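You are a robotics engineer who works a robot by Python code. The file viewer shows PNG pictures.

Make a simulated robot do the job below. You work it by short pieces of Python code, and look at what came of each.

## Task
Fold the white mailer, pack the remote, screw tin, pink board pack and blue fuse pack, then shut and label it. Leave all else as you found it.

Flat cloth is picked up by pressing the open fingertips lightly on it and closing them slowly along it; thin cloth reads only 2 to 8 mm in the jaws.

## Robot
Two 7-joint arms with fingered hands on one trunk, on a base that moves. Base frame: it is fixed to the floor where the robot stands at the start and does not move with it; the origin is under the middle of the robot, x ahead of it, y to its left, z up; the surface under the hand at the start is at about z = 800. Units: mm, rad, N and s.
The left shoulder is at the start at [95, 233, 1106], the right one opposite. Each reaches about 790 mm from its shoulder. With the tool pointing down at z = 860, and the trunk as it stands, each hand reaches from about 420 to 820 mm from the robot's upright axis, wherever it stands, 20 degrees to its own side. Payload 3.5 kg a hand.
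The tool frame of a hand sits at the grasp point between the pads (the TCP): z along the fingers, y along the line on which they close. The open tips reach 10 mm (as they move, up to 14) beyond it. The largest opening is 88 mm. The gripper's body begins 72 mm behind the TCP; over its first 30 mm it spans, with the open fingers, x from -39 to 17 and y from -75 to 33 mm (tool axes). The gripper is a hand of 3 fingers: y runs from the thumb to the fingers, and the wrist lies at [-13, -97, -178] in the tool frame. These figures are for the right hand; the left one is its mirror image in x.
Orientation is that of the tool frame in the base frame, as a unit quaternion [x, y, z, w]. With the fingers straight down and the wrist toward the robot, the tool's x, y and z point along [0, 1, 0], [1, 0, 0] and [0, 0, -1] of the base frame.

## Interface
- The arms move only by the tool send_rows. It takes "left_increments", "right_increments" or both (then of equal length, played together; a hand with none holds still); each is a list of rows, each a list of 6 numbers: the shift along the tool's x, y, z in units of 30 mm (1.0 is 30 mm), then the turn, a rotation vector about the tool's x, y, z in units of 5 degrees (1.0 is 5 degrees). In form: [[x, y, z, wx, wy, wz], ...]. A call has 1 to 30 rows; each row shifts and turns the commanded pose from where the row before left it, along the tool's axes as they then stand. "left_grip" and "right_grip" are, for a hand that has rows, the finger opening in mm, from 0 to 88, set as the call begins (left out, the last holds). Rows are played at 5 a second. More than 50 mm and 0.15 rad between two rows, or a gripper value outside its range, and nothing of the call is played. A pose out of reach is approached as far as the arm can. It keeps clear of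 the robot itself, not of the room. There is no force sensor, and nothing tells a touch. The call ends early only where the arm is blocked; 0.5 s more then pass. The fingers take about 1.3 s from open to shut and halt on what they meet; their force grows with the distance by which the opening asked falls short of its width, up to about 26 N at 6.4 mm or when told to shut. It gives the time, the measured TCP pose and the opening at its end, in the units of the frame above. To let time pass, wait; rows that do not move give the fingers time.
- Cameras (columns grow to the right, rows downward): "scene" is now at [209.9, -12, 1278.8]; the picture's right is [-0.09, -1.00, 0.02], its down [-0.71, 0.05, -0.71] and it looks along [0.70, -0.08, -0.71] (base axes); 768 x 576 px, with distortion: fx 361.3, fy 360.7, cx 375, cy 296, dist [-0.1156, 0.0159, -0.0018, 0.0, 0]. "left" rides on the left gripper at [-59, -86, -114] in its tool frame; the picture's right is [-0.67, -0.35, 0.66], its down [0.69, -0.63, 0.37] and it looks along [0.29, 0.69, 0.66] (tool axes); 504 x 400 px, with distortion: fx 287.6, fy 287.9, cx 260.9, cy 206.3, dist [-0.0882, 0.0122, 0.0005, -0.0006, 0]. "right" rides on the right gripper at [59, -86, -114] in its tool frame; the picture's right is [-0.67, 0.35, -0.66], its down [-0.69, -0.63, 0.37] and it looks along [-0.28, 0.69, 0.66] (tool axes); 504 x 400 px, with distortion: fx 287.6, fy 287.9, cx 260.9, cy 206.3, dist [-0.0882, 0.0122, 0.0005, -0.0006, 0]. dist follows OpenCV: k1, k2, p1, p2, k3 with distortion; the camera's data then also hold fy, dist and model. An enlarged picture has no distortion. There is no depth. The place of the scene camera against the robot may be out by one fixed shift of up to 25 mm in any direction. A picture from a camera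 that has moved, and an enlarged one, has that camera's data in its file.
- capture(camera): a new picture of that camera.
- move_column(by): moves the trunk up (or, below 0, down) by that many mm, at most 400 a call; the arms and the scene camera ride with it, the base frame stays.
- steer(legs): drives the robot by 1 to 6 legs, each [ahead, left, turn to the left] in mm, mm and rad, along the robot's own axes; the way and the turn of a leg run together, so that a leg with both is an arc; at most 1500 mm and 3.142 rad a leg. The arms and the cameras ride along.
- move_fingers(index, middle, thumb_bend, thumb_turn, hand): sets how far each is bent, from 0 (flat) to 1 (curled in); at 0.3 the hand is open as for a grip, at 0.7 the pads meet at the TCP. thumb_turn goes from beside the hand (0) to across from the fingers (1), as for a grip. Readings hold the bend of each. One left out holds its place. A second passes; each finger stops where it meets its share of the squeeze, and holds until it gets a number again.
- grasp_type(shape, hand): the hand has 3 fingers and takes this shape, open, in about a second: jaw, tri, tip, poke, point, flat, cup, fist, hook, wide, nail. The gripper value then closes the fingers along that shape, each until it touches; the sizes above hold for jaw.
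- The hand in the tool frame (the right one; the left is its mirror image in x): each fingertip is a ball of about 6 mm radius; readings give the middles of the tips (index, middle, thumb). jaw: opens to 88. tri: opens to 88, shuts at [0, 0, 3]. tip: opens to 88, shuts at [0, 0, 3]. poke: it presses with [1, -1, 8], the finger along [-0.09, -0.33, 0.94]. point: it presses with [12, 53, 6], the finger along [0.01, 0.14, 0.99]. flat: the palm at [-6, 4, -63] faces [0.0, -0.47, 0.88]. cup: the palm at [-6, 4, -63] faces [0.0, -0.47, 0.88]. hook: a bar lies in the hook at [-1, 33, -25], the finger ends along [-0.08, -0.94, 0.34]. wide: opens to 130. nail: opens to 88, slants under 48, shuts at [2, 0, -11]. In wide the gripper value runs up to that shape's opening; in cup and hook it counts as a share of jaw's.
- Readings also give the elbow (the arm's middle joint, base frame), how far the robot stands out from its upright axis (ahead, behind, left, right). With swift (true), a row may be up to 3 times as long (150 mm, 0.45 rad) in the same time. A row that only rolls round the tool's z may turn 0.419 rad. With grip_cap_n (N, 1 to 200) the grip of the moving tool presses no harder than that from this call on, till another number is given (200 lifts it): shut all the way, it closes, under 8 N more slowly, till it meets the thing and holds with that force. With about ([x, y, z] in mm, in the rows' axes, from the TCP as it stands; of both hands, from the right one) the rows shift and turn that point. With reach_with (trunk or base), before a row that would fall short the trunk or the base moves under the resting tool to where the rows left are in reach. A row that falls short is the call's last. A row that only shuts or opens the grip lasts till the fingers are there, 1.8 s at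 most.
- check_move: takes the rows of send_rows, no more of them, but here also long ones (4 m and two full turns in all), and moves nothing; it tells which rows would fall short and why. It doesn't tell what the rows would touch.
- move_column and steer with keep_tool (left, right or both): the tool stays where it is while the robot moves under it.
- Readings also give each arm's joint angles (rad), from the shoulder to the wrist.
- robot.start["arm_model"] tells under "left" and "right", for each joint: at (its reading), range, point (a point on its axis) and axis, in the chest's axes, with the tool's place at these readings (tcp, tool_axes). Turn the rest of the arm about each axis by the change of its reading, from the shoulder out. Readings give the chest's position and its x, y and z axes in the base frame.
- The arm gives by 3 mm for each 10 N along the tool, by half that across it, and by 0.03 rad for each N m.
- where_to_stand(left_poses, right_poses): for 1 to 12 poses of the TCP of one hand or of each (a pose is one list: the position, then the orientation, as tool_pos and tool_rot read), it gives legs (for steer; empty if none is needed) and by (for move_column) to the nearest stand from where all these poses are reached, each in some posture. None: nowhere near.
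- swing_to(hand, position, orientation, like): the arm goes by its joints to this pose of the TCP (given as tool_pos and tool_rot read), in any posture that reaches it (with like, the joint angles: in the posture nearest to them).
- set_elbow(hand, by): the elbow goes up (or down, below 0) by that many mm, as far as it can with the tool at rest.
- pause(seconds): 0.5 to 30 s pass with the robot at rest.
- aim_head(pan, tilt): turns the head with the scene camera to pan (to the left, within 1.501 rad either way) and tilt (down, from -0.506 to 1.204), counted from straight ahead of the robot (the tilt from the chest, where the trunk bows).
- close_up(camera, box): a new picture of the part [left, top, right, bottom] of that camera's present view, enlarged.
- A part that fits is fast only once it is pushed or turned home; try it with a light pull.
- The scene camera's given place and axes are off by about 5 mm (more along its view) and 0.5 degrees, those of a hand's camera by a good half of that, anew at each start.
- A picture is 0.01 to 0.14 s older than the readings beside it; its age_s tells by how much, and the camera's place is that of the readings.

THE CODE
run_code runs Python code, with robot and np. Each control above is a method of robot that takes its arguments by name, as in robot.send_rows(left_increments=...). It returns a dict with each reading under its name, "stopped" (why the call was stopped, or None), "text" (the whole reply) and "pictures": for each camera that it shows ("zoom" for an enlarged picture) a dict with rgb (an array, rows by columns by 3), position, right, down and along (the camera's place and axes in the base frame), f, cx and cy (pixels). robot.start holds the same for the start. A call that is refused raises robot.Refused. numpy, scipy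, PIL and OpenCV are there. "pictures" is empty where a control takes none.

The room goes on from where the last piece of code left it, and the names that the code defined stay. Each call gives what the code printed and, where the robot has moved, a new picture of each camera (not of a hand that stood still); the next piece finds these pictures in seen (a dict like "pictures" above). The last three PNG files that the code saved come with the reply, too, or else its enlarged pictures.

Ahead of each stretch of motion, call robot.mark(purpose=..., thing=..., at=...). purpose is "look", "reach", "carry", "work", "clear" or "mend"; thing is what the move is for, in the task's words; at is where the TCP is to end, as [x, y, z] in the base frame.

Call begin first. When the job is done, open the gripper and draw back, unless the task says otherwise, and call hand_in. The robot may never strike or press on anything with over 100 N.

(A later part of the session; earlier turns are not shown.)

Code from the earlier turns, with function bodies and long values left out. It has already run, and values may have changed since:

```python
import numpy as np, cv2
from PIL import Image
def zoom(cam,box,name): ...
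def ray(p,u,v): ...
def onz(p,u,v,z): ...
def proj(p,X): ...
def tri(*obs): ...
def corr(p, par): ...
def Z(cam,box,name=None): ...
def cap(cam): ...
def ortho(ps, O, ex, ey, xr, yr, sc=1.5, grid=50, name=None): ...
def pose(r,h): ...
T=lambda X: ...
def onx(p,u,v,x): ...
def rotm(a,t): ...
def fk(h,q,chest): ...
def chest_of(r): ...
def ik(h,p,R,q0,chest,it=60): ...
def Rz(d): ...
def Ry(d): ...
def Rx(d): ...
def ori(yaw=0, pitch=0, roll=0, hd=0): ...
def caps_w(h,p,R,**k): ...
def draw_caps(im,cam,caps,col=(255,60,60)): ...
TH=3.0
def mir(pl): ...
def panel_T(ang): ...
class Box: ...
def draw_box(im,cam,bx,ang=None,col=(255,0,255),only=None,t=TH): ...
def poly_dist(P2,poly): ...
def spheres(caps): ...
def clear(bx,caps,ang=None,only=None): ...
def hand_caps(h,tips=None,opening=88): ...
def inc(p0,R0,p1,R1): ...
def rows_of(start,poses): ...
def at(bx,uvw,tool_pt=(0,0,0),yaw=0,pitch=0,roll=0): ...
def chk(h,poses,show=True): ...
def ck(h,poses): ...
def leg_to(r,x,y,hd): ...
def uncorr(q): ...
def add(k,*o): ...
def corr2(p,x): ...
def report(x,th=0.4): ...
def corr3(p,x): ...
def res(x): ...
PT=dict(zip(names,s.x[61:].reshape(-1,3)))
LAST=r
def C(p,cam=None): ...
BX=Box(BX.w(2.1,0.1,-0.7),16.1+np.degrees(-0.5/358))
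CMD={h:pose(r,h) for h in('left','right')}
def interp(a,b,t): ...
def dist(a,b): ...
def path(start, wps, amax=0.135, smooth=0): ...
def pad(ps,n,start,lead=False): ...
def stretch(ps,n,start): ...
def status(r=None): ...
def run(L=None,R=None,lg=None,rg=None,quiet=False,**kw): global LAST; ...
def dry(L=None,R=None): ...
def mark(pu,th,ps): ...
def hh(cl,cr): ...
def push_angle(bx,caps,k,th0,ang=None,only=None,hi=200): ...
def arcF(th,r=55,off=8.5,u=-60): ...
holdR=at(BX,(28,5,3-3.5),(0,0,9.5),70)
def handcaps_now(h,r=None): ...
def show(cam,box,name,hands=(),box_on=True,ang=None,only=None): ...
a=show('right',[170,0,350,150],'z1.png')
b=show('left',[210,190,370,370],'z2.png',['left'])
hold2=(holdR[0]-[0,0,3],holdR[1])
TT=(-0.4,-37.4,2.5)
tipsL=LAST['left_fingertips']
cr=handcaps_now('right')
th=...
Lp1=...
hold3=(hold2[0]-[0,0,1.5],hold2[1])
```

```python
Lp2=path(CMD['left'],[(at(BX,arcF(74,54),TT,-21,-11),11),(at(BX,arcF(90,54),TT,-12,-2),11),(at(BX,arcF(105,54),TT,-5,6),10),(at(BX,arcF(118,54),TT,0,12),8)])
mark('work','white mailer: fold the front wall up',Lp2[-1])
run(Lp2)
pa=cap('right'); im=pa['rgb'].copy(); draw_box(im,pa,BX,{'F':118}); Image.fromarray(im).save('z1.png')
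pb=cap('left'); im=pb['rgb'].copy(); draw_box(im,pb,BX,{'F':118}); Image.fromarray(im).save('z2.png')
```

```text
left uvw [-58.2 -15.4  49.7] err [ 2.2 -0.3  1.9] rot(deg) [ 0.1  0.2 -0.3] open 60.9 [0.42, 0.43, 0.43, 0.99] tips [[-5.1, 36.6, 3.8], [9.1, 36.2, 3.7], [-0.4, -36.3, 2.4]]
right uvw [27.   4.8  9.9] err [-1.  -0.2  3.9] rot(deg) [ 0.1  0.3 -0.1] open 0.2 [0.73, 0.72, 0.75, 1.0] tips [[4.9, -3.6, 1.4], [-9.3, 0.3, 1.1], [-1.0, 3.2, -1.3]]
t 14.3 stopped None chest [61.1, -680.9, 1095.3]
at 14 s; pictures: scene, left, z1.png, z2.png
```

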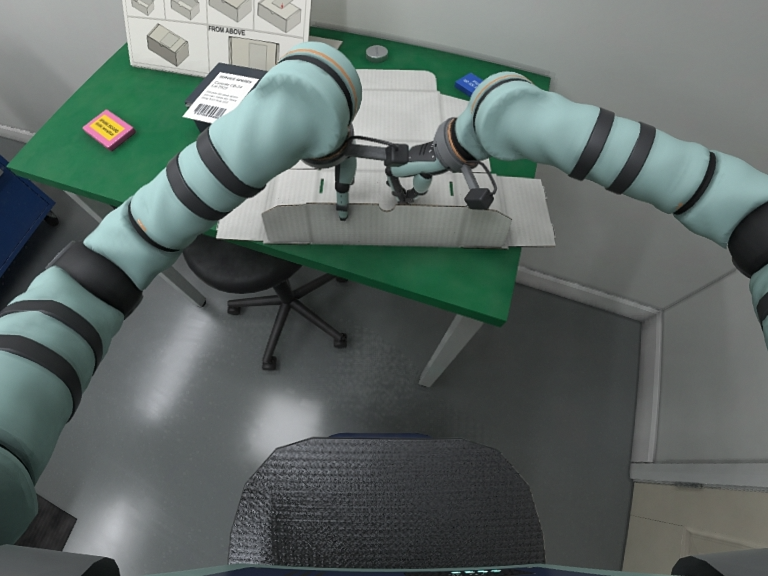

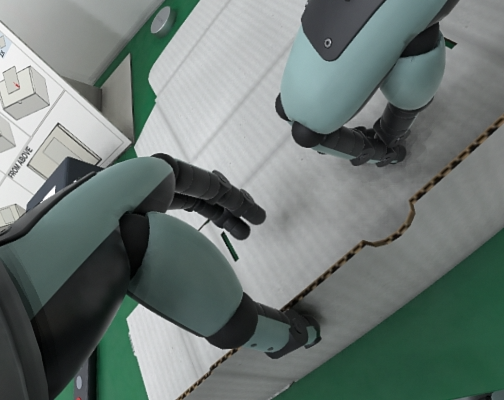

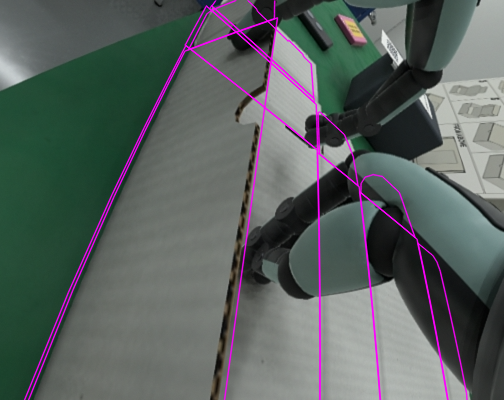

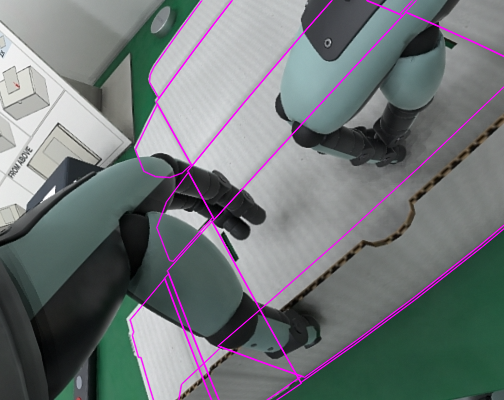

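```python
pin=at(BX,(-50,-68,52),(0,0,3),0,8)
Lp=path(CMD['left'],[(pin,12)])
dry(Lp)
mark('work','white mailer: let the front wall settle',pin)
run(Lp)
def fit_angle(cam,k,u,v,px,t=TH/2,rng=(-20,200),ang=None):
    a=dict(BX.ang if ang is None else ang); best=[]
    for th in np.arange(*rng,0.5):
        a[k]=th; best.append((np.linalg.norm(proj(cam,BX.pt(k,u,v,t,a))[0]-px),th))
    return min(best)
pa=cap('right'); im=pa['rgb'].copy()
for th,col in ((70,(0,255,255)),(90,(255,0,255)),(110,(255,255,0))): draw_box(im,pa,BX,{'F':th},col,only=['F'],t=1.5)
Image.fromarray(im).save('z1.png')
pb=Z('scene',[240,150,540,290]); im=pb['rgb'].copy()
for th,col in ((70,(0,255,255)),(90,(255,0,255)),(110,(255,255,0))): draw_box(im,pb,BX,{'F':th},col,only=['F','eFR','eFL'],t=1.5)
Image.fromarray(im).save('z2.png')
```

```text
5 rows; ['every row is in reach']
left uvw [-50.3 -69.1  55.6] err [-0.3 -1.5  0.6] rot(deg) [-0.1 -0.1 -0.2] open 59.9 [0.42, 0.43, 0.43, 0.99] tips [[-5.1, 36.6, 3.8], [9.1, 36.2, 3.7], [0.2, -34.7, 4.4]]
right uvw [26.6  5.6  8.5] err [-1.4  0.6  2.5] rot(deg) [ 0.3  0.  -0.1] open 0.2 [0.73, 0.73, 0.75, 1.0] tips [[4.3, -4.7, -0.2], [-8.5, -0.5, 0.9], [-0.7, 5.1, -1.8]]
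t 16.1 stopped None chest [62.1, -680.1, 1094.7]
at 17 s; pictures: scene, left, z1.png, z2.png
```

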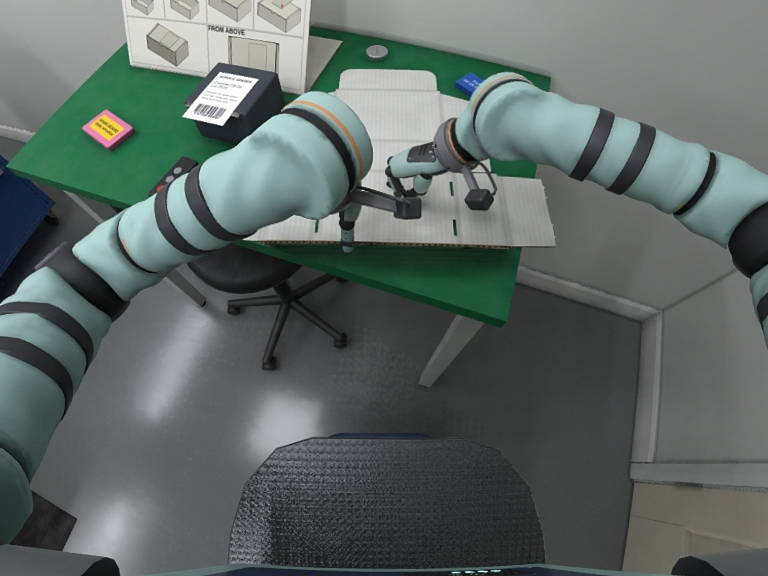

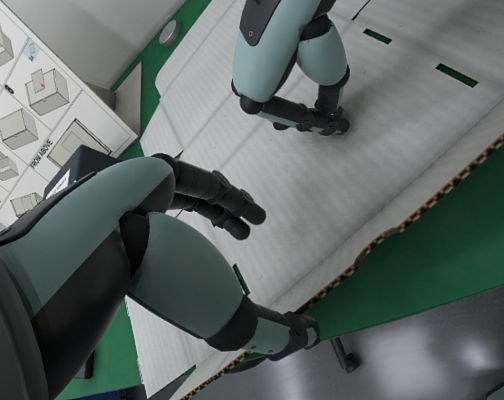

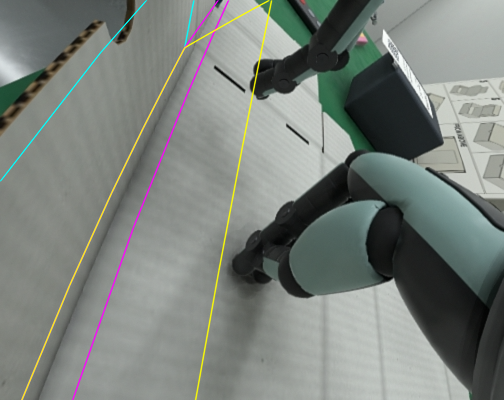

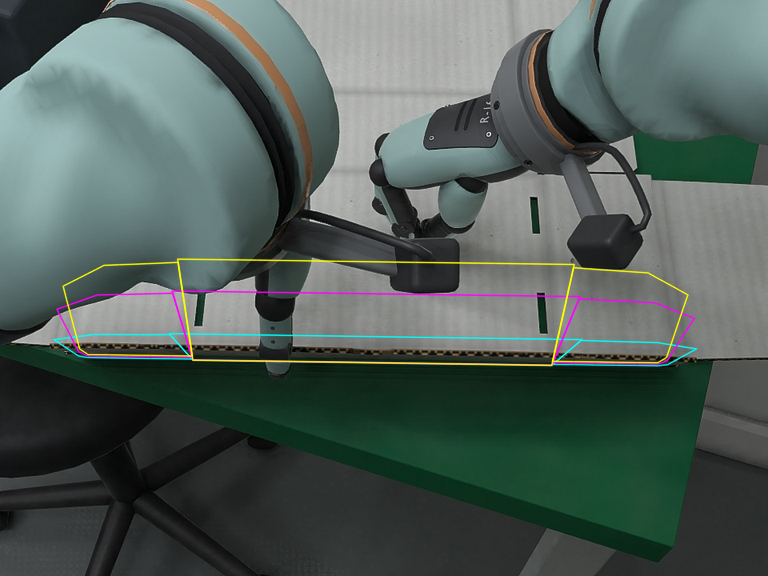

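```python
a=Z('left',[220,270,340,380],'z1.png'); b=Z('scene',[325,215,385,262],'z2.png'); c=Z('right',[0,0,200,160],'z3.png')
for th in (58,60,62,64,66): print(th,clear(BX,handcaps_now('left'),{'F':th},['F']), proj(pa,BX.pt('F',10,-138,3,{'F':th})),proj(C(seen['left'],'left'),BX.pt('F',10,-138,3,{'F':th})))
```

```text
58 {'F': (-6.8, 'thumb')} [[71.8 19.7]] [[409.5 233.8]]
60 {'F': (-7.0, 'thumb')} [[80.2 21.3]] [[405.2 229.4]]
62 {'F': (-6.2, 'thumb')} [[88.6 23.2]] [[401.  225.1]]
64 {'F': (-3.9, 'thumb')} [[97.1 25.5]] [[396.7 220.7]]
66 {'F': (-1.7, 'thumb')} [[105.7  28. ]] [[392.4 216.4]]
at 17 s; pictures: z1.png, z2.png, z3.png
```

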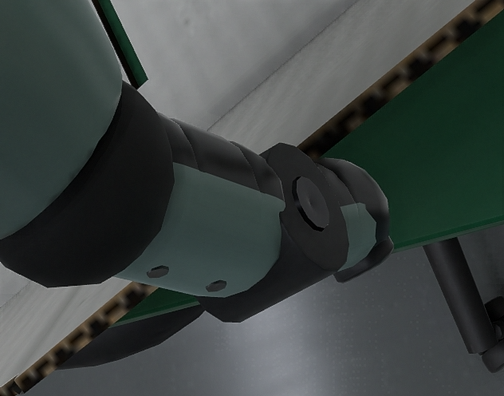

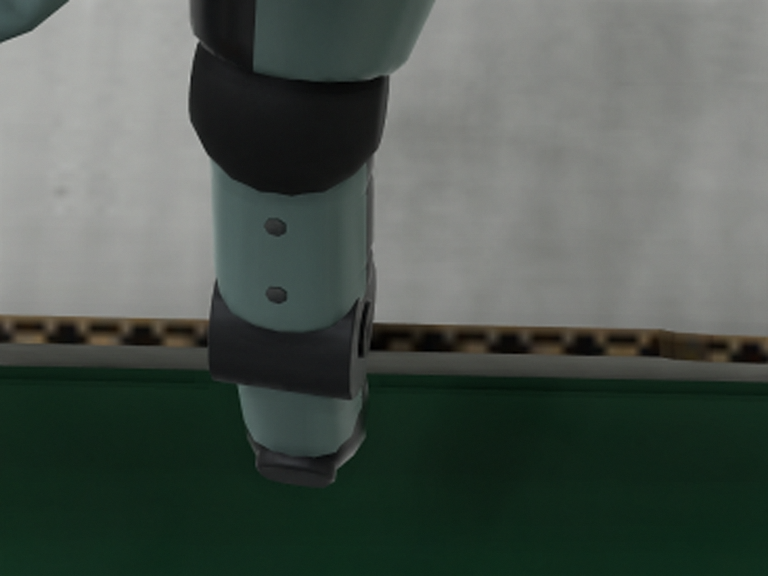

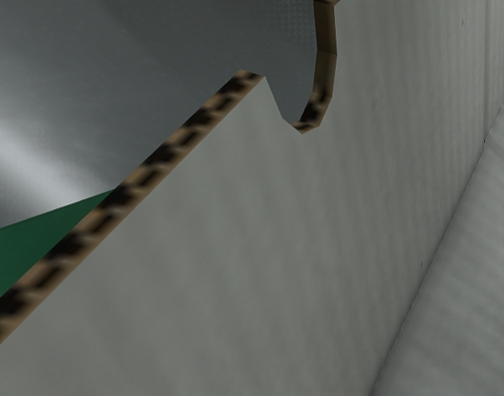

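```python
mark('look','white mailer: spring-back of the front wall',CMD['left'])
run([CMD['left']],lg=88)
pa=cap('right'); pl=cap('left')
for th in (45,50,55,60,65): print(th,clear(BX,handcaps_now('left'),{'F':th},['F']), proj(pa,BX.pt('F',10,-138,3,{'F':th})),proj(pl,BX.pt('F',10,-138,3,{'F':th})))
a=Z('left',[220,270,340,380],'z1.png'); Image.fromarray(pa['rgb']).save('z2.png')
```

```text
left uvw [-48.6 -69.8  57.3] err [ 1.4 -2.2  2.3] rot(deg) [-0.1 -0.1 -0.2] open 86.8 [0.31, 0.3, 0.33, 0.97] tips [[-4.8, 48.2, 2.9], [9.0, 48.8, 2.8], [0.1, -49.5, 1.7]]
right uvw [29.   4.   9.4] err [ 1.  -1.   3.4] rot(deg) [ 0.   0.1 -0.3] open 0.2 [0.73, 0.75, 0.74, 1.0] tips [[3.4, -4.7, 0.9], [-9.3, -6.8, -1.1], [-2.0, 5.7, -1.8]]
t 18.6 stopped None chest [61.9, -681.0, 1095.6]
45 {'F': (5.6, 'thumbtip')} [[23.8 17.6]] [[433.7 264.1]]
50 {'F': (3.8, 'thumbtip')} [[41.8 16.8]] [[424.2 254.3]]
55 {'F': (4.3, 'thumbtip')} [[61.3 18. ]] [[414.1 243.9]]
60 {'F': (7.6, 'thumb')} [[81.8 21.2]] [[403.6 233.2]]
65 {'F': (11.4, 'thumb')} [[102.8  26.4]] [[392.9 222.3]]
at 19 s; pictures: scene, left, z1.png, z2.png
```

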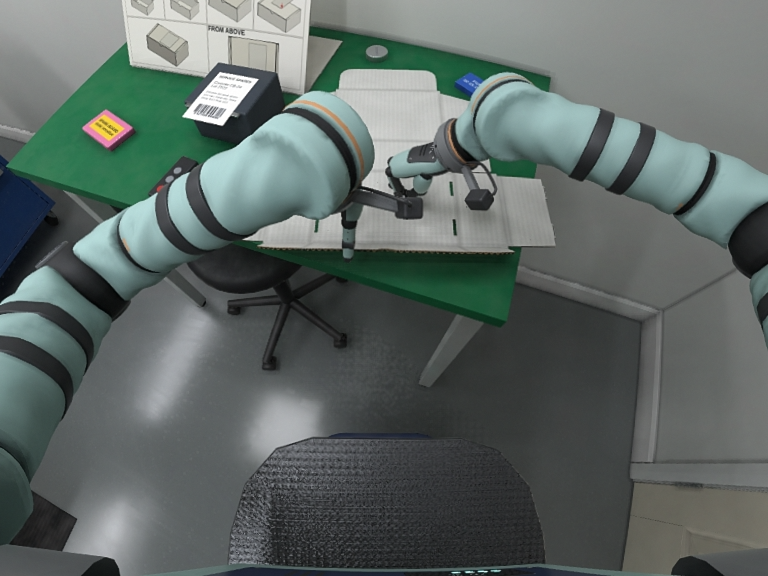

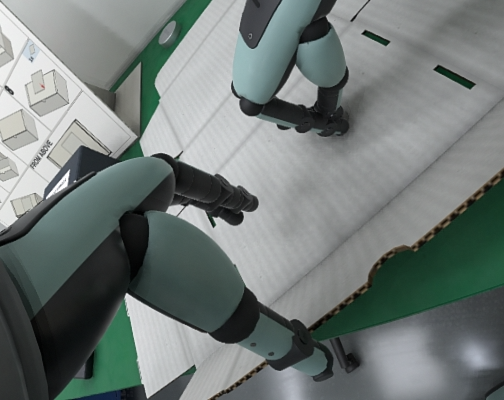

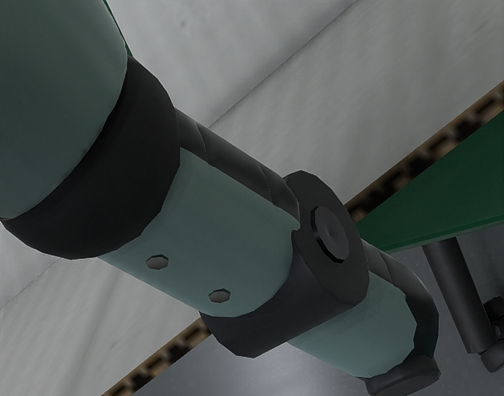

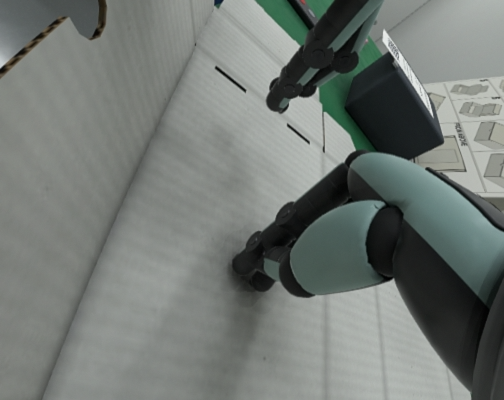

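```python
TT=(-0.4,-37.4,2.5)
hR=lambda u,v,w,yaw: at(BX,(u,v,w),(0,0,7.5),yaw)
print(BX.b(CMD['right'][0]+CMD['right'][1]@[0,0,7.5]))
Rp=path(CMD['right'],[(hR(29,8,12,71),14),(hR(34,42,12,80),20),(hR(34,44,-1.5,80),9)])
wp=[(at(BX,arcF(th,rr,u=-52),TT,0,pi),11) for th,rr,pi in ((75,54,6),(90,54,5),(105,53,4),(120,52,3),(135,50,1),(150,48,-2))]+[(at(BX,arcF(165,47,u=-52),TT,0,-4),8)]
Lp=[CMD['left']]*(len(Rp)-1)+path(CMD['left'],wp)
dry(Lp,Rp); th=56
for q,q2 in zip(Lp,pad(Rp,len(Lp),None)):
    cl=caps_w('left',*q,tips=tipsL); cr=caps_w('right',*q2,opening=0); th,m=push_angle(BX,cl,'F',th)
    print(BX.b(q[0]+q[1]@TT),th,m,clear(BX,cl,{'F':th},['base']),hh(cl,cr),clear(BX,cr,{'F':th},['F','eFR']))
```

```text
[28.   5.  -1.5]
13 rows; ['every row is in reach']
[ -49.6 -105.    57.7] 67 (0.1, 'thumb') {'base': (36.6, 'idxtip')} (45.4, 'idx', 'idx') {'F': (47.1, 'cam'), 'eFR': (49.7, 'cam')}
[ -49.6 -105.    57.7] 67 (0.1, 'thumb') {'base': (36.6, 'idxtip')} (55.1, 'idx', 'idx') {'F': (53.2, 'cam'), 'eFR': (54.7, 'cam')}
[ -49.6 -105.    57.7] 67 (0.1, 'thumb') {'base': (36.6, 'idxtip')} (67.5, 'idx', 'palm') {'F': (64.2, 'cam'), 'eFR': (65.1, 'cam')}
[ -49.6 -105.    57.7] 67 (0.1, 'thumb') {'base': (36.6, 'idxtip')} (70.2, 'idx', 'palm') {'F': (63.1, 'cam'), 'eFR': (63.7, 'cam')}
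[-51.4 -95.3  53. ] 75 (0.5, 'thumb') {'base': (33.8, 'idxtip')} (65.7, 'idx', 'palm') {'F': (50.2, 'cam'), 'eFR': (50.9, 'cam')}
[-52.  -85.4  53.5] 83 (0.0, 'thumb') {'base': (35.6, 'idxtip')} (59.9, 'idx', 'idx') {'F': (43.1, 'cam'), 'eFR': (44.2, 'cam')}
[-52.  -75.2  55.4] 93 (-0.0, 'thumb') {'base': (38.4, 'idxtip')} (54.0, 'idx', 'idx') {'F': (36.9, 'cam'), 'eFR': (38.4, 'cam')}
[-52.  -64.6  54.9] 105 (0.6, 'thumbtip') {'base': (38.9, 'idxtip')} (48.4, 'idx', 'idx') {'F': (34.8, 'cam'), 'eFR': (36.5, 'cam')}
[-52.  -54.4  51.7] 116 (-0.0, 'thumbtip') {'base': (36.8, 'idxtip')} (43.6, 'idx', 'idx') {'F': (37.5, 'cam'), 'eFR': (39.0, 'cam')}
[-52.  -45.   46.1] 129 (0.6, 'thumbtip') {'base': (32.9, 'idxtip')} (40.1, 'idx', 'idx') {'F': (46.7, 'cam'), 'eFR': (47.6, 'cam')}
[-52.  -36.7  37.9] 142 (0.2, 'thumbtip') {'base': (27.8, 'idxtip')} (38.2, 'idx', 'idx') {'F': (43.4, 'thenar'), 'eFR': (60.2, 'cam')}
[-52.  -30.8  29.4] 155 (0.7, 'thumbtip') {'base': (19.9, 'thumbtip')} (37.7, 'idx', 'idx') {'F': (39.0, 'thumb'), 'eFR': (60.9, 'thumb')}
[-52.  -26.8  21.9] 165 (0.5, 'thumbtip') {'base': (12.4, 'thumbtip')} (38.0, 'idx', 'idx') {'F': (35.6, 'thumb'), 'eFR': (60.0, 'thumb')}
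at 19 s; pictures: scene
```

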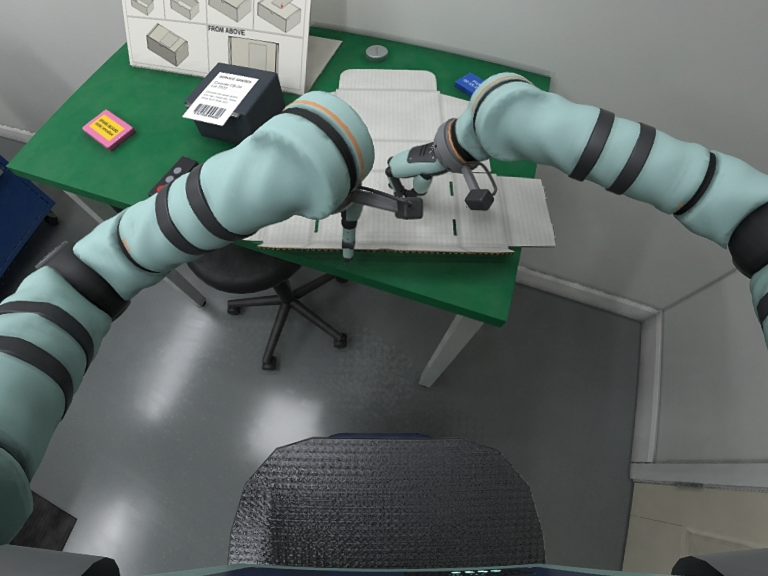

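```python
TT=(-0.3,-49.3,1.2); tipsL88=[[-5.3,48.8,2],[8.6,50.6,3.1],[-0.3,-49.3,1.2]]
Rp=path(CMD['right'],[(hR(29,8,12,71),14),(hR(34,38,12,80),20),(hR(34,40,-1.5,80),9)])
wp=[(at(BX,arcF(th,rr,u=-52),TT,0,pi),11) for th,rr,pi in ((70,54,5),(90,54,3),(105,53,2),(120,52,1),(135,50,0),(150,48,-2))]+[(at(BX,arcF(165,47,u=-52),TT,0,-4),7)]
Lp=[CMD['left']]*(len(Rp))+path(CMD['left'],wp)
Lp=Lp+[Lp[-1]]*2
dry(Lp,Rp); th=56
print(min(hh(caps_w('left',*q,tips=tipsL88),caps_w('right',*Rp[-1],opening=0)) for q in Lp))
mark('work','white mailer: crease the front wall past upright',Lp[-1])
run(Lp,Rp)
pa=cap('right'); im=pa['rgb'].copy(); draw_box(im,pa,BX,{'F':165},only=['F','eFR','eFL','base']); Image.fromarray(im).save('z1.png')
pb=cap('left'); im=pb['rgb'].copy(); draw_box(im,pb,BX,{'F':165},only=['F','eFR','eFL','base']); Image.fromarray(im).save('z2.png')
```

```text
18 rows; ['every row is in reach']
(37.6, 'idx', 'idx')
left uvw [-50.3  21.1  34.3] err [ 2.  -1.2  7.8] rot(deg) [-1.1 -0.1 -0.1] open 86.8 [0.31, 0.3, 0.2, 0.97] tips [[-4.8, 48.2, 2.9], [9.0, 48.8, 2.8], [0.8, -56.6, -1.6]]
right uvw [34.8 39.   6.6] err [ 0.8 -1.   0.6] rot(deg) [0.2 0.1 0.1] open 0.2 [0.75, 0.75, 0.77, 1.0] tips [[3.6, -8.4, -1.3], [-7.8, -7.0, -2.9], [-0.7, 7.9, -2.9]]
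t 23.0 stopped None chest [61.5, -681.4, 1095.9]
at 23 s; pictures: scene, right, left, z1.png, z2.png
```

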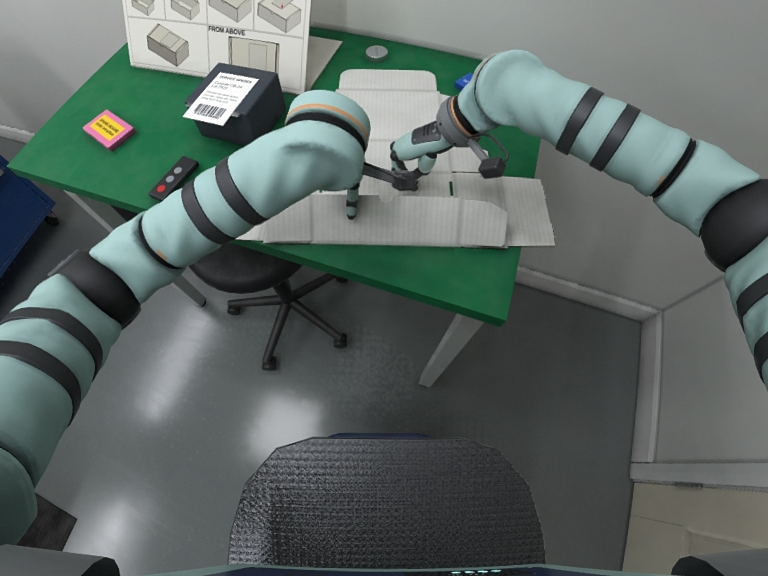

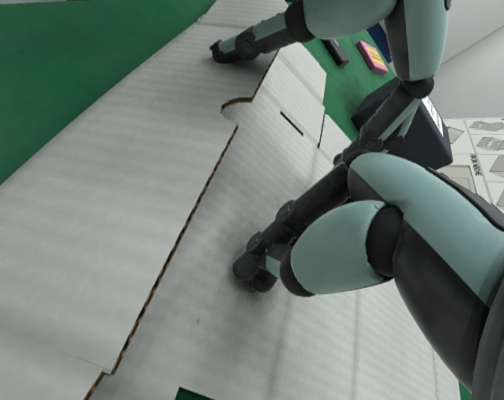

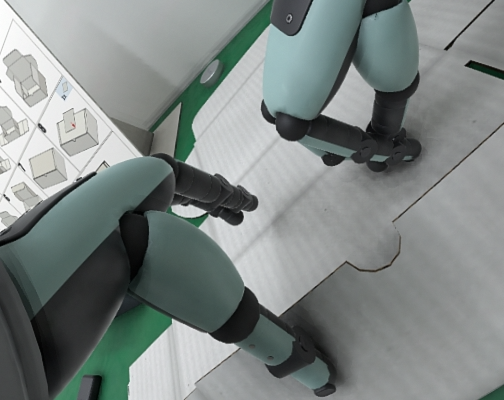

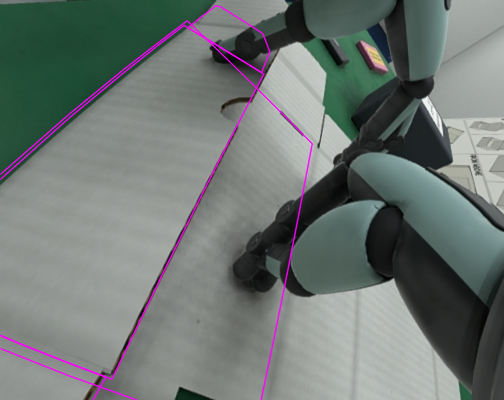

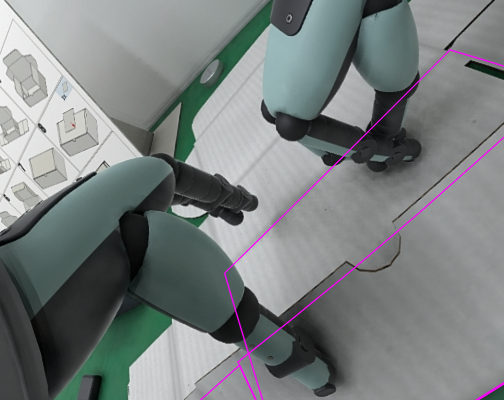

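```python
sc=Z('scene',[300,165,520,260],'z1.png')
for th in (145,150,155,160,165): print(th,clear(BX,handcaps_now('left'),{'F':th},['F']), proj(pb,BX.pt('F',10,-138,0,{'F':th})),proj(pb,BX.pt('F',-10,-138,0,{'F':th})),proj(pa,BX.pt('F',105,-138,0,{'F':th})),proj(pa,BX.pt('F',10,-138,0,{'F':th})))
X,e=tri((pa,237,126),(pb,395,223)); print(BX.b(X),e)
X,e=tri((pa,253,97),(pb,348,263)); print(BX.b(X),e)
print(BX.b(onz(pb,466,62,804)))
```

```text
145 {'F': (-2.0, 'thumbtip')} [[396.2 227.1]] [[356.2 261.1]] [[ 97.1 369.5]] [[222.7 132.3]]
150 {'F': (2.0, 'thumbtip')} [[395.3 225.9]] [[357.3 258.4]] [[104.4 373.3]] [[222. 143.]]
155 {'F': (6.0, 'thumbtip')} [[395.4 225.8]] [[359.1 256.9]] [[109.  375.9]] [[220.4 152.7]]
160 {'F': (9.8, 'thumbtip')} [[396.4 226.6]] [[361.5 256.4]] [[111.4 377.7]] [[217.8 161.3]]
165 {'F': (13.5, 'thumbtip')} [[398.1 228.2]] [[364.5 256.8]] [[111.9 378.6]] [[214.4 169. ]]
[ 10.4 -14.9  48.4] [2.1, 2.1]
[-11.8 -15.3  50.2] [2.5, 2.5]
[103.4  53.5   3. ]
at 23 s; pictures: z1.png
```

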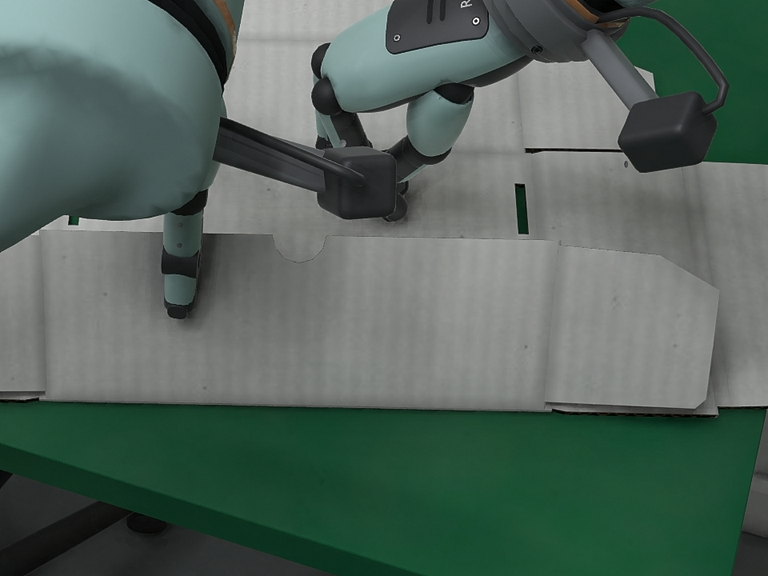

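```python
wp=[(at(BX,arcF(th,rr,u=-50),TT,0,pi),13) for th,rr,pi in ((140,46,0),(120,49,2),(100,51,4),(80,52,6))]
pin=at(BX,(-42,-68,50),(0,0,3),0,8)
Lp=path(CMD['left'],wp+[(pin,13)])
dry(Lp)
mark('work','white mailer: let the front wall settle',pin)
run(Lp)
pa=cap('right'); pb=cap('left'); sc=Z('scene',[300,165,520,275])
ims=[]
for p in (pb,sc):
    im=p['rgb'].copy()
    for th,col in ((60,(0,255,255)),(75,(255,0,255)),(90,(255,255,0))): draw_box(im,p,BX,{'F':th},col,only=['F','eFR'],t=1.5)
    ims.append(im)
Image.fromarray(ims[0]).save('z1.png');Image.fromarray(ims[1]).save('z2.png')
```

```text
8 rows; ['every row is in reach']
left uvw [-39.5 -68.6  54. ] err [ 2.5 -1.   1. ] rot(deg) [ 0.4  0.  -0.1] open 81.8 [0.31, 0.3, 0.34, 0.97] tips [[-4.8, 48.2, 2.9], [9.0, 48.8, 2.8], [-0.2, -49.7, 1.1]]
right uvw [34.7 39.3  6.5] err [ 0.7 -0.7  0.5] rot(deg) [0.1 0.1 0.1] open 0.2 [0.75, 0.75, 0.77, 1.0] tips [[3.6, -8.4, -1.3], [-7.8, -7.0, -2.9], [-0.7, 7.9, -2.9]]
t 25.1 stopped None chest [62.9, -681.3, 1094.8]
at 25 s; pictures: scene, left, z1.png, z2.png
```

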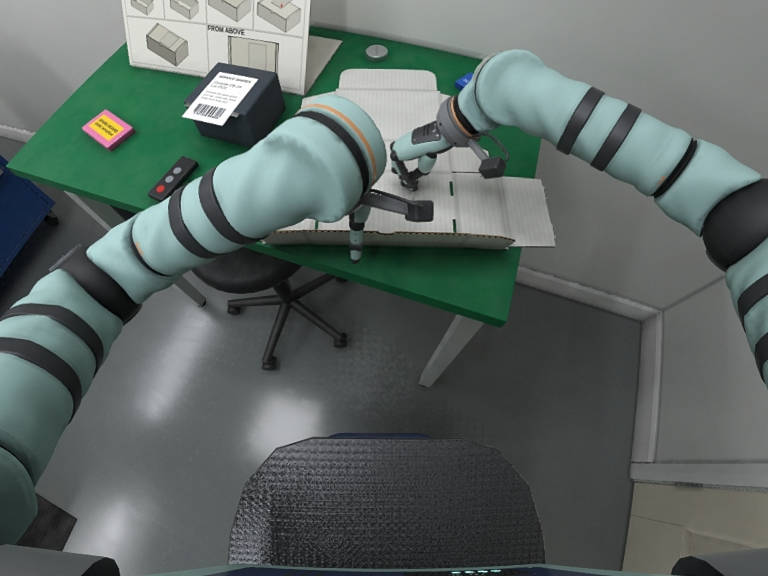

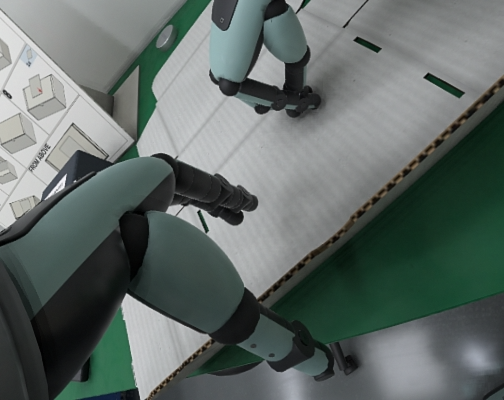

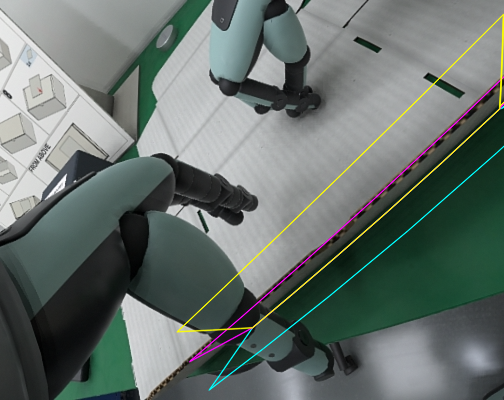

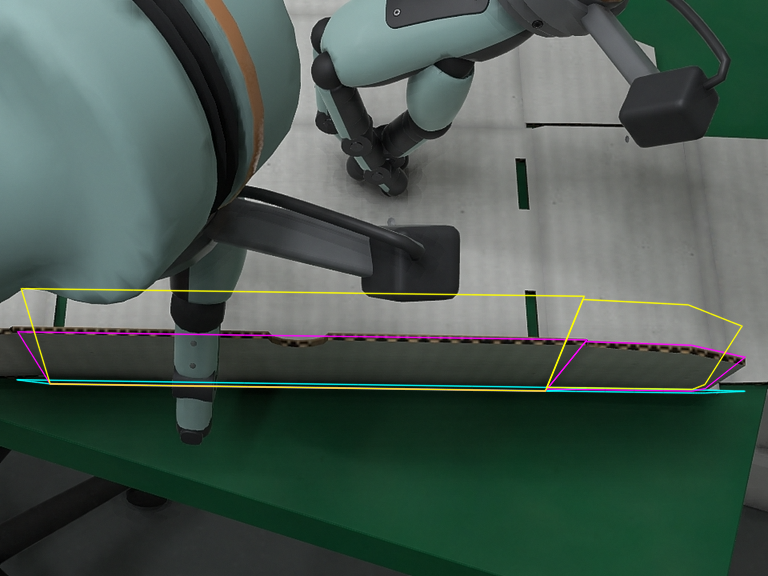

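```python
BX.ang={'F':75}
def about(q,pt,Rm,shift=(0,0,0)):
    return (Rm@(q[0]-pt)+pt+np.array(shift),Rm@q[1])
ev_=BX.R[:,1]; eu_=BX.R[:,0]
for pi,ro,u in ((0,0,-35),(8,0,-35),(0,25,-30),(0,-25,-30),(5,-25,-30),(5,25,-30),(0,0,-22)):
    g=at(BX,(u,-78,52),(0,0,3),0,pi,ro)
    l=about(g,BX.w(-108,0,0),rotm(ev_,np.radians(-9)),-18*ev_+[0,0,3])
    print(pi,ro,u,'wrist',BX.b(l[0]+l[1]@[13,-97,-178]),'tcp',BX.b(l[0]),ck('left',[g,l])[:120])
```

```text
0 0 -35 wrist [ -85.2 -193.   242.5] tcp [-44.5 -96.   68.7] every row is in reach
8 0 -35 wrist [ -87.  -166.9  254.1] tcp [-44.5 -95.6  68.7] every row is in reach
0 25 -30 wrist [  -1.7 -193.   244.1] tcp [-38.3 -96.   69.4] every row is in reach
0 -25 -30 wrist [-151.1 -193.   209.3] tcp [-40.8 -96.   69. ] every row is in reach
5 -25 -30 wrist [-152.3 -178.8  217.1] tcp [-40.8 -95.8  69. ] every row is in reach
5 25 -30 wrist [  -2.9 -177.9  251.8] tcp [-38.3 -95.8  69.4] every row is in reach
0 0 -22 wrist [ -72.3 -193.   244.6] tcp [-31.7 -96.   70.8] every row is in reach
at 25 s; pictures: scene
```

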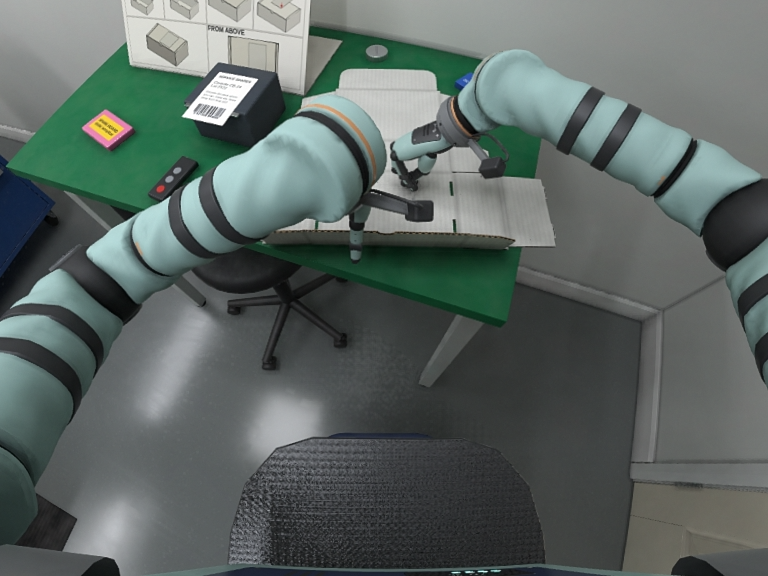

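```python
g=at(BX,(-32,-76,49),(0,0,3),0,-3,0)
Lp=path(CMD['left'],[(g,6)]); Lp=pad(Lp,7,None)
mark('reach','white mailer: pinch the front wall',g)
run(Lp,lg=0)
FT=(8,89,-30)
pre=at(BX,(205,100,75),FT,95,10)
Rp=path(CMD['right'],[(hR(40,42,30,82),20),(hR(130,70,85,90),35),(pre,35)],smooth=1)
lift=about(g,BX.w(-108,0,0),rotm(ev_,np.radians(-9)),-18*ev_+[0,0,3])
Lp=[g]*2+path(g,[(lift,7)],amax=0.04)
dry(Lp,Rp)
B2=Box(BX.w(-108,0,0)+rotm(ev_,np.radians(-9))@(BX.o-BX.w(-108,0,0))-18*ev_+[0,0,3],BX.hd); B2.tilt=Ry(-9); B2.ang={'F':88}
print(B2.b(lift[0]),BX.b(g[0]))
for q in Rp: print(BX.b(q[0]),min(clear(B2,caps_w('right',*q,opening=88)).values()))
```

```text
left uvw [-31.  -77.1  52.8] err [ 1.  -0.9  0.8] rot(deg) [-0.   0.2 -0.1] open 40.4 [0.32, 0.63, 0.51, 1.0] tips [[-5.5, 46.9, 3.0], [9.5, 14.0, 3.1], [0.1, -20.4, 3.0]]
right uvw [34.7 39.4  6.5] err [ 0.7 -0.6  0.5] rot(deg) [0.1 0.1 0.1] open 0.2 [0.75, 0.75, 0.77, 1.0] tips [[3.6, -8.4, -1.3], [-7.8, -7.0, -2.9], [-0.7, 7.9, -2.9]]
t 28.0 stopped None chest [62.8, -681.3, 1094.8]
10 rows; ['every row is in reach']
[-32.  -76.2  52. ] [-32.  -76.2  52. ]
[39.8 41.9 25. ] (-7.5, 'thumb')
[53.9 46.3 43.3] (-4.8, 'thumbtip')
[78.1 53.8 60.8] (8.7, 'thumbtip')
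[106.4  62.6  77.1] (20.4, 'thumbtip')
[135.9  71.4  86.6] (33.3, 'thumbtip')
[167.4  80.3  85.4] (31.7, 'idxtip')
[199.7  89.3  79.3] (18.9, 'idxtip')
[232.1  98.2  73.2] (16.0, 'midtip')
[264.4 107.1  67. ] (43.8, 'idxtip')
[296.8 116.1  60.9] (54.6, 'idx')
at 28 s; pictures: scene, left
```

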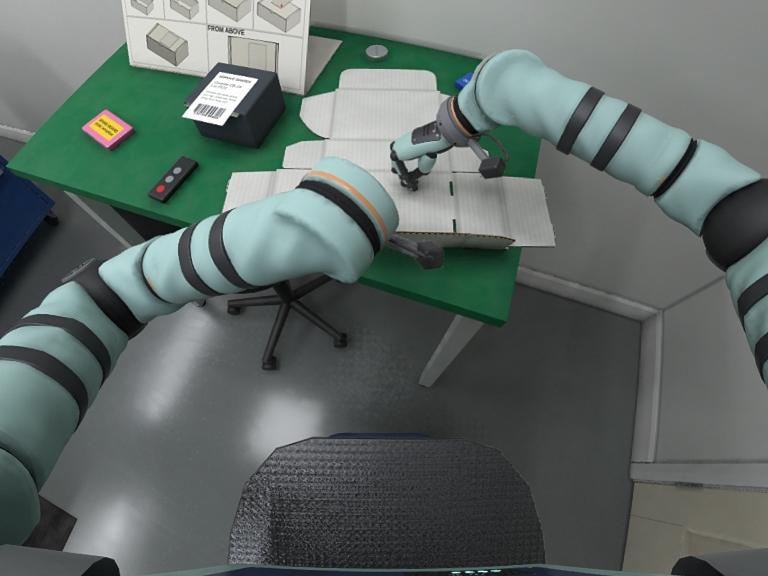

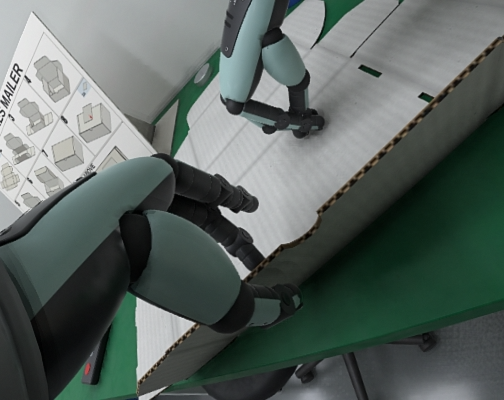

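```python
print(LAST['text'])
LAST=robot.pause(seconds=0.5); status()
show('left',[150,140,340,350],'z1.png',['left'],False); Image.fromarray(cap('right')['rgb']).save('z2.png')
```

```text
time: 28.0
left_tool_pos: [451.3, -534.7, 853.8]
left_tool_rot: [0.602, 0.798, 0.022, 0.014]
left_opening: 40.4
left_shape: jaw
left_bend: [0.32, 0.63, 0.51, 1.0]
left_fingertips: [[-5.5, 46.9, 3.0], [9.5, 14.0, 3.1], [0.1, -20.4, 3.0]]
left_joint angles: [1.016, 0.459, -0.894, 2.176, 1.3, -2.519, 2.267]
left_elbow: [253.4, -307.9, 912.6]
right_tool_pos: [581.4, -565.7, 807.5]
right_tool_rot: [-0.053, 0.999, 0.001, 0.001]
right_opening: 0.2
right_shape: jaw
right_bend: [0.75, 0.75, 0.77, 1.0]
right_fingertips: [[3.6, -8.4, -1.3], [-7.8, -7.0, -2.9], [-0.7, 7.9, -2.9]]
right_joint angles: [1.299, 0.698, -1.072, 1.395, 1.911, -1.138, -0.278]
right_elbow: [472.6, -916.3, 1008.3]
left joints allow a turn about the tool's z of: [5.76, -0.175]
trunk travel left (down, up): [-175.0, 280.0]
robot x, y, heading: [27.8, -693.9, 0.288]
stands out: [613.0, 230.0, 373.0, 415.0]
chest position: [62.8, -681.3, 1094.8]
chest axes: [[0.9375, 0.2792, -0.2079], [-0.2854, 0.9584, 0.0002], [0.1993, 0.0592, 0.9781]]
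head pan, tilt: [0.002, 0.951]
left uvw [-30.6 -76.   53.1] err [1.4 0.1 1.1] rot(deg) [ 0.1  0.2 -0.1] open 25.0 [0.44, 0.7, 0.65, 1.0] tips [[-3.9, 30.8, 5.2], [6.1, 6.0, 4.2], [-1.4, -5.4, 0.9]]
right uvw [34.7 39.4  6.5] err [ 0.7 -0.6  0.5] rot(deg) [0.1 0.1 0.1] open 0.2 [0.75, 0.75, 0.77, 1.0] tips [[3.6, -8.4, -1.3], [-7.8, -7.0, -2.9], [-0.7, 7.9, -2.9]]
t 29.4 stopped None chest [62.9, -681.3, 1094.8]
at 30 s; pictures: scene, left, z1.png, z2.png
```

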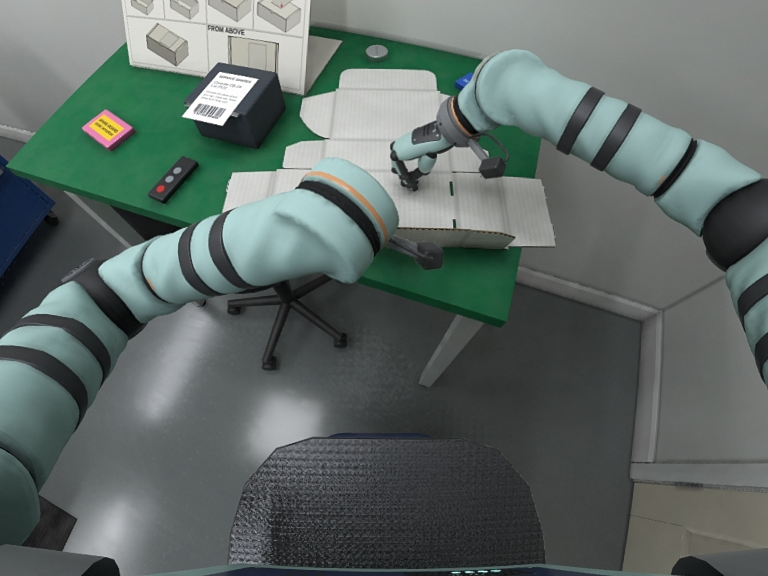

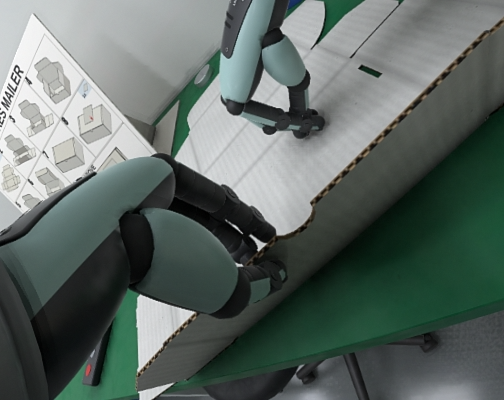

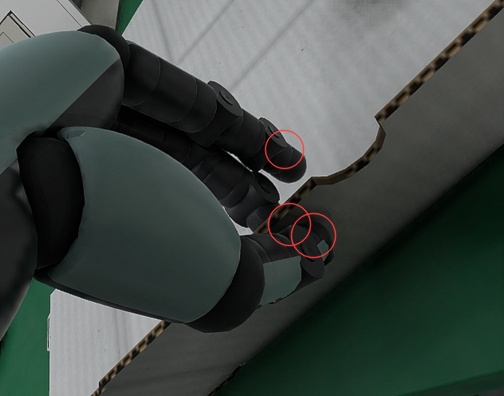

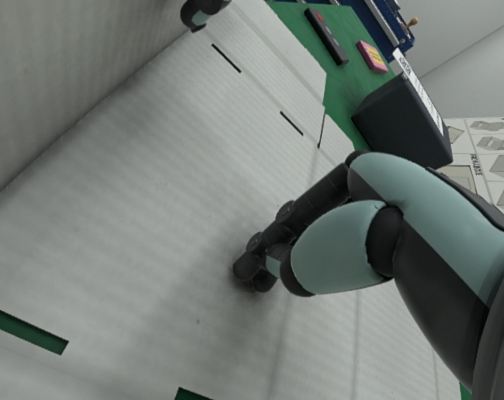

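```python
LAST=robot.pause(seconds=0.8); status()
show('left',[150,140,340,350],'z1.png',['left'],False);
```

```text
left uvw [-30.3 -77.7  55.9] err [ 1.7 -1.5  3.9] rot(deg) [ 0.3  0.4 -0.5] open 0.4 [0.67, 0.65, 0.7, 1.0] tips [[-4.4, 11.5, 0.7], [10.5, 8.3, 7.4], [-0.3, -1.3, 2.0]]
right uvw [34.7 39.4  6.5] err [ 0.7 -0.6  0.5] rot(deg) [0.1 0.1 0.1] open 0.2 [0.75, 0.75, 0.77, 1.0] tips [[3.6, -8.4, -1.3], [-7.8, -7.0, -2.9], [-0.7, 7.9, -2.9]]
t 30.4 stopped None chest [62.5, -682.1, 1095.9]
at 30 s; pictures: scene, left, z1.png
```

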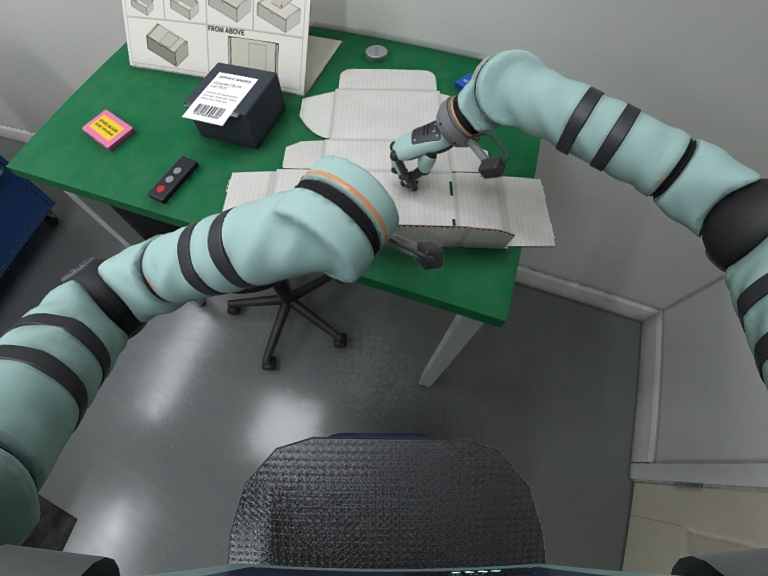

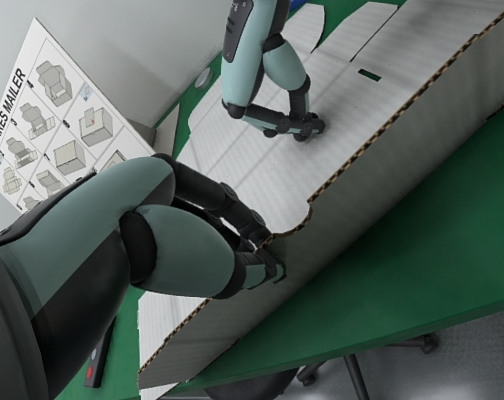

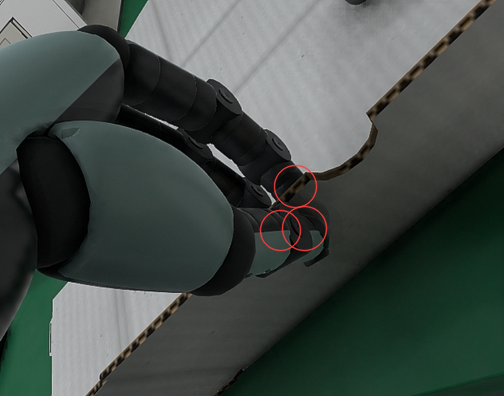

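```python
pre=at(BX,(205,100,80),FT,95,10)
Rp=path(CMD['right'],[(hR(42,42,35,82),22),(hR(130,70,95,90),38),(pre,38)],smooth=1)
lift=about(g,BX.w(-108,0,0),rotm(ev_,np.radians(-9)),-18*ev_+[0,0,6])
Lp=[g]*2+path(g,[(lift,6)],amax=0.03)
dry(Lp,Rp)
mark('work','white mailer: tip the blank to get under the back wall',lift)
run(Lp,Rp,rg=88)
B2=Box(BX.w(-108,0,0)+rotm(ev_,np.radians(-9))@(BX.o-BX.w(-108,0,0))-18*ev_+[0,0,2],BX.hd); B2.tilt=Ry(-9); B2.ang={'F':88}
pa=cap('right'); im=pa['rgb'].copy(); draw_box(im,pa,B2); Image.fromarray(im).save('z1.png')
sc=Z('scene',[200,50,600,300]); im=sc['rgb'].copy(); draw_box(im,sc,B2); Image.fromarray(im).save('z2.png')
```

```text
10 rows; ['every row is in reach']
left uvw [-39.  -93.4  69. ] err [ 2.1  0.8 -0.2] rot(deg) [ 0.1 -0.  -0.4] open 0.4 [0.66, 0.67, 0.7, 1.0] tips [[-4.3, 12.6, 1.1], [9.5, 5.9, 5.5], [-0.5, -1.0, 3.0]]
right uvw [297.1 113.5  65.7] err [ 0.3 -2.6 -0.2] rot(deg) [-0.1  0.1  0.3] open 82.2 [0.3, 0.3, 0.35, 0.97] tips [[5.5, 48.9, 2.4], [-9.0, 50.1, 4.0], [0.1, -49.6, 0.3]]
t 33.5 stopped None chest [64.9, -681.2, 1094.7]
at 34 s; pictures: scene, right, left, z1.png, z2.png
```

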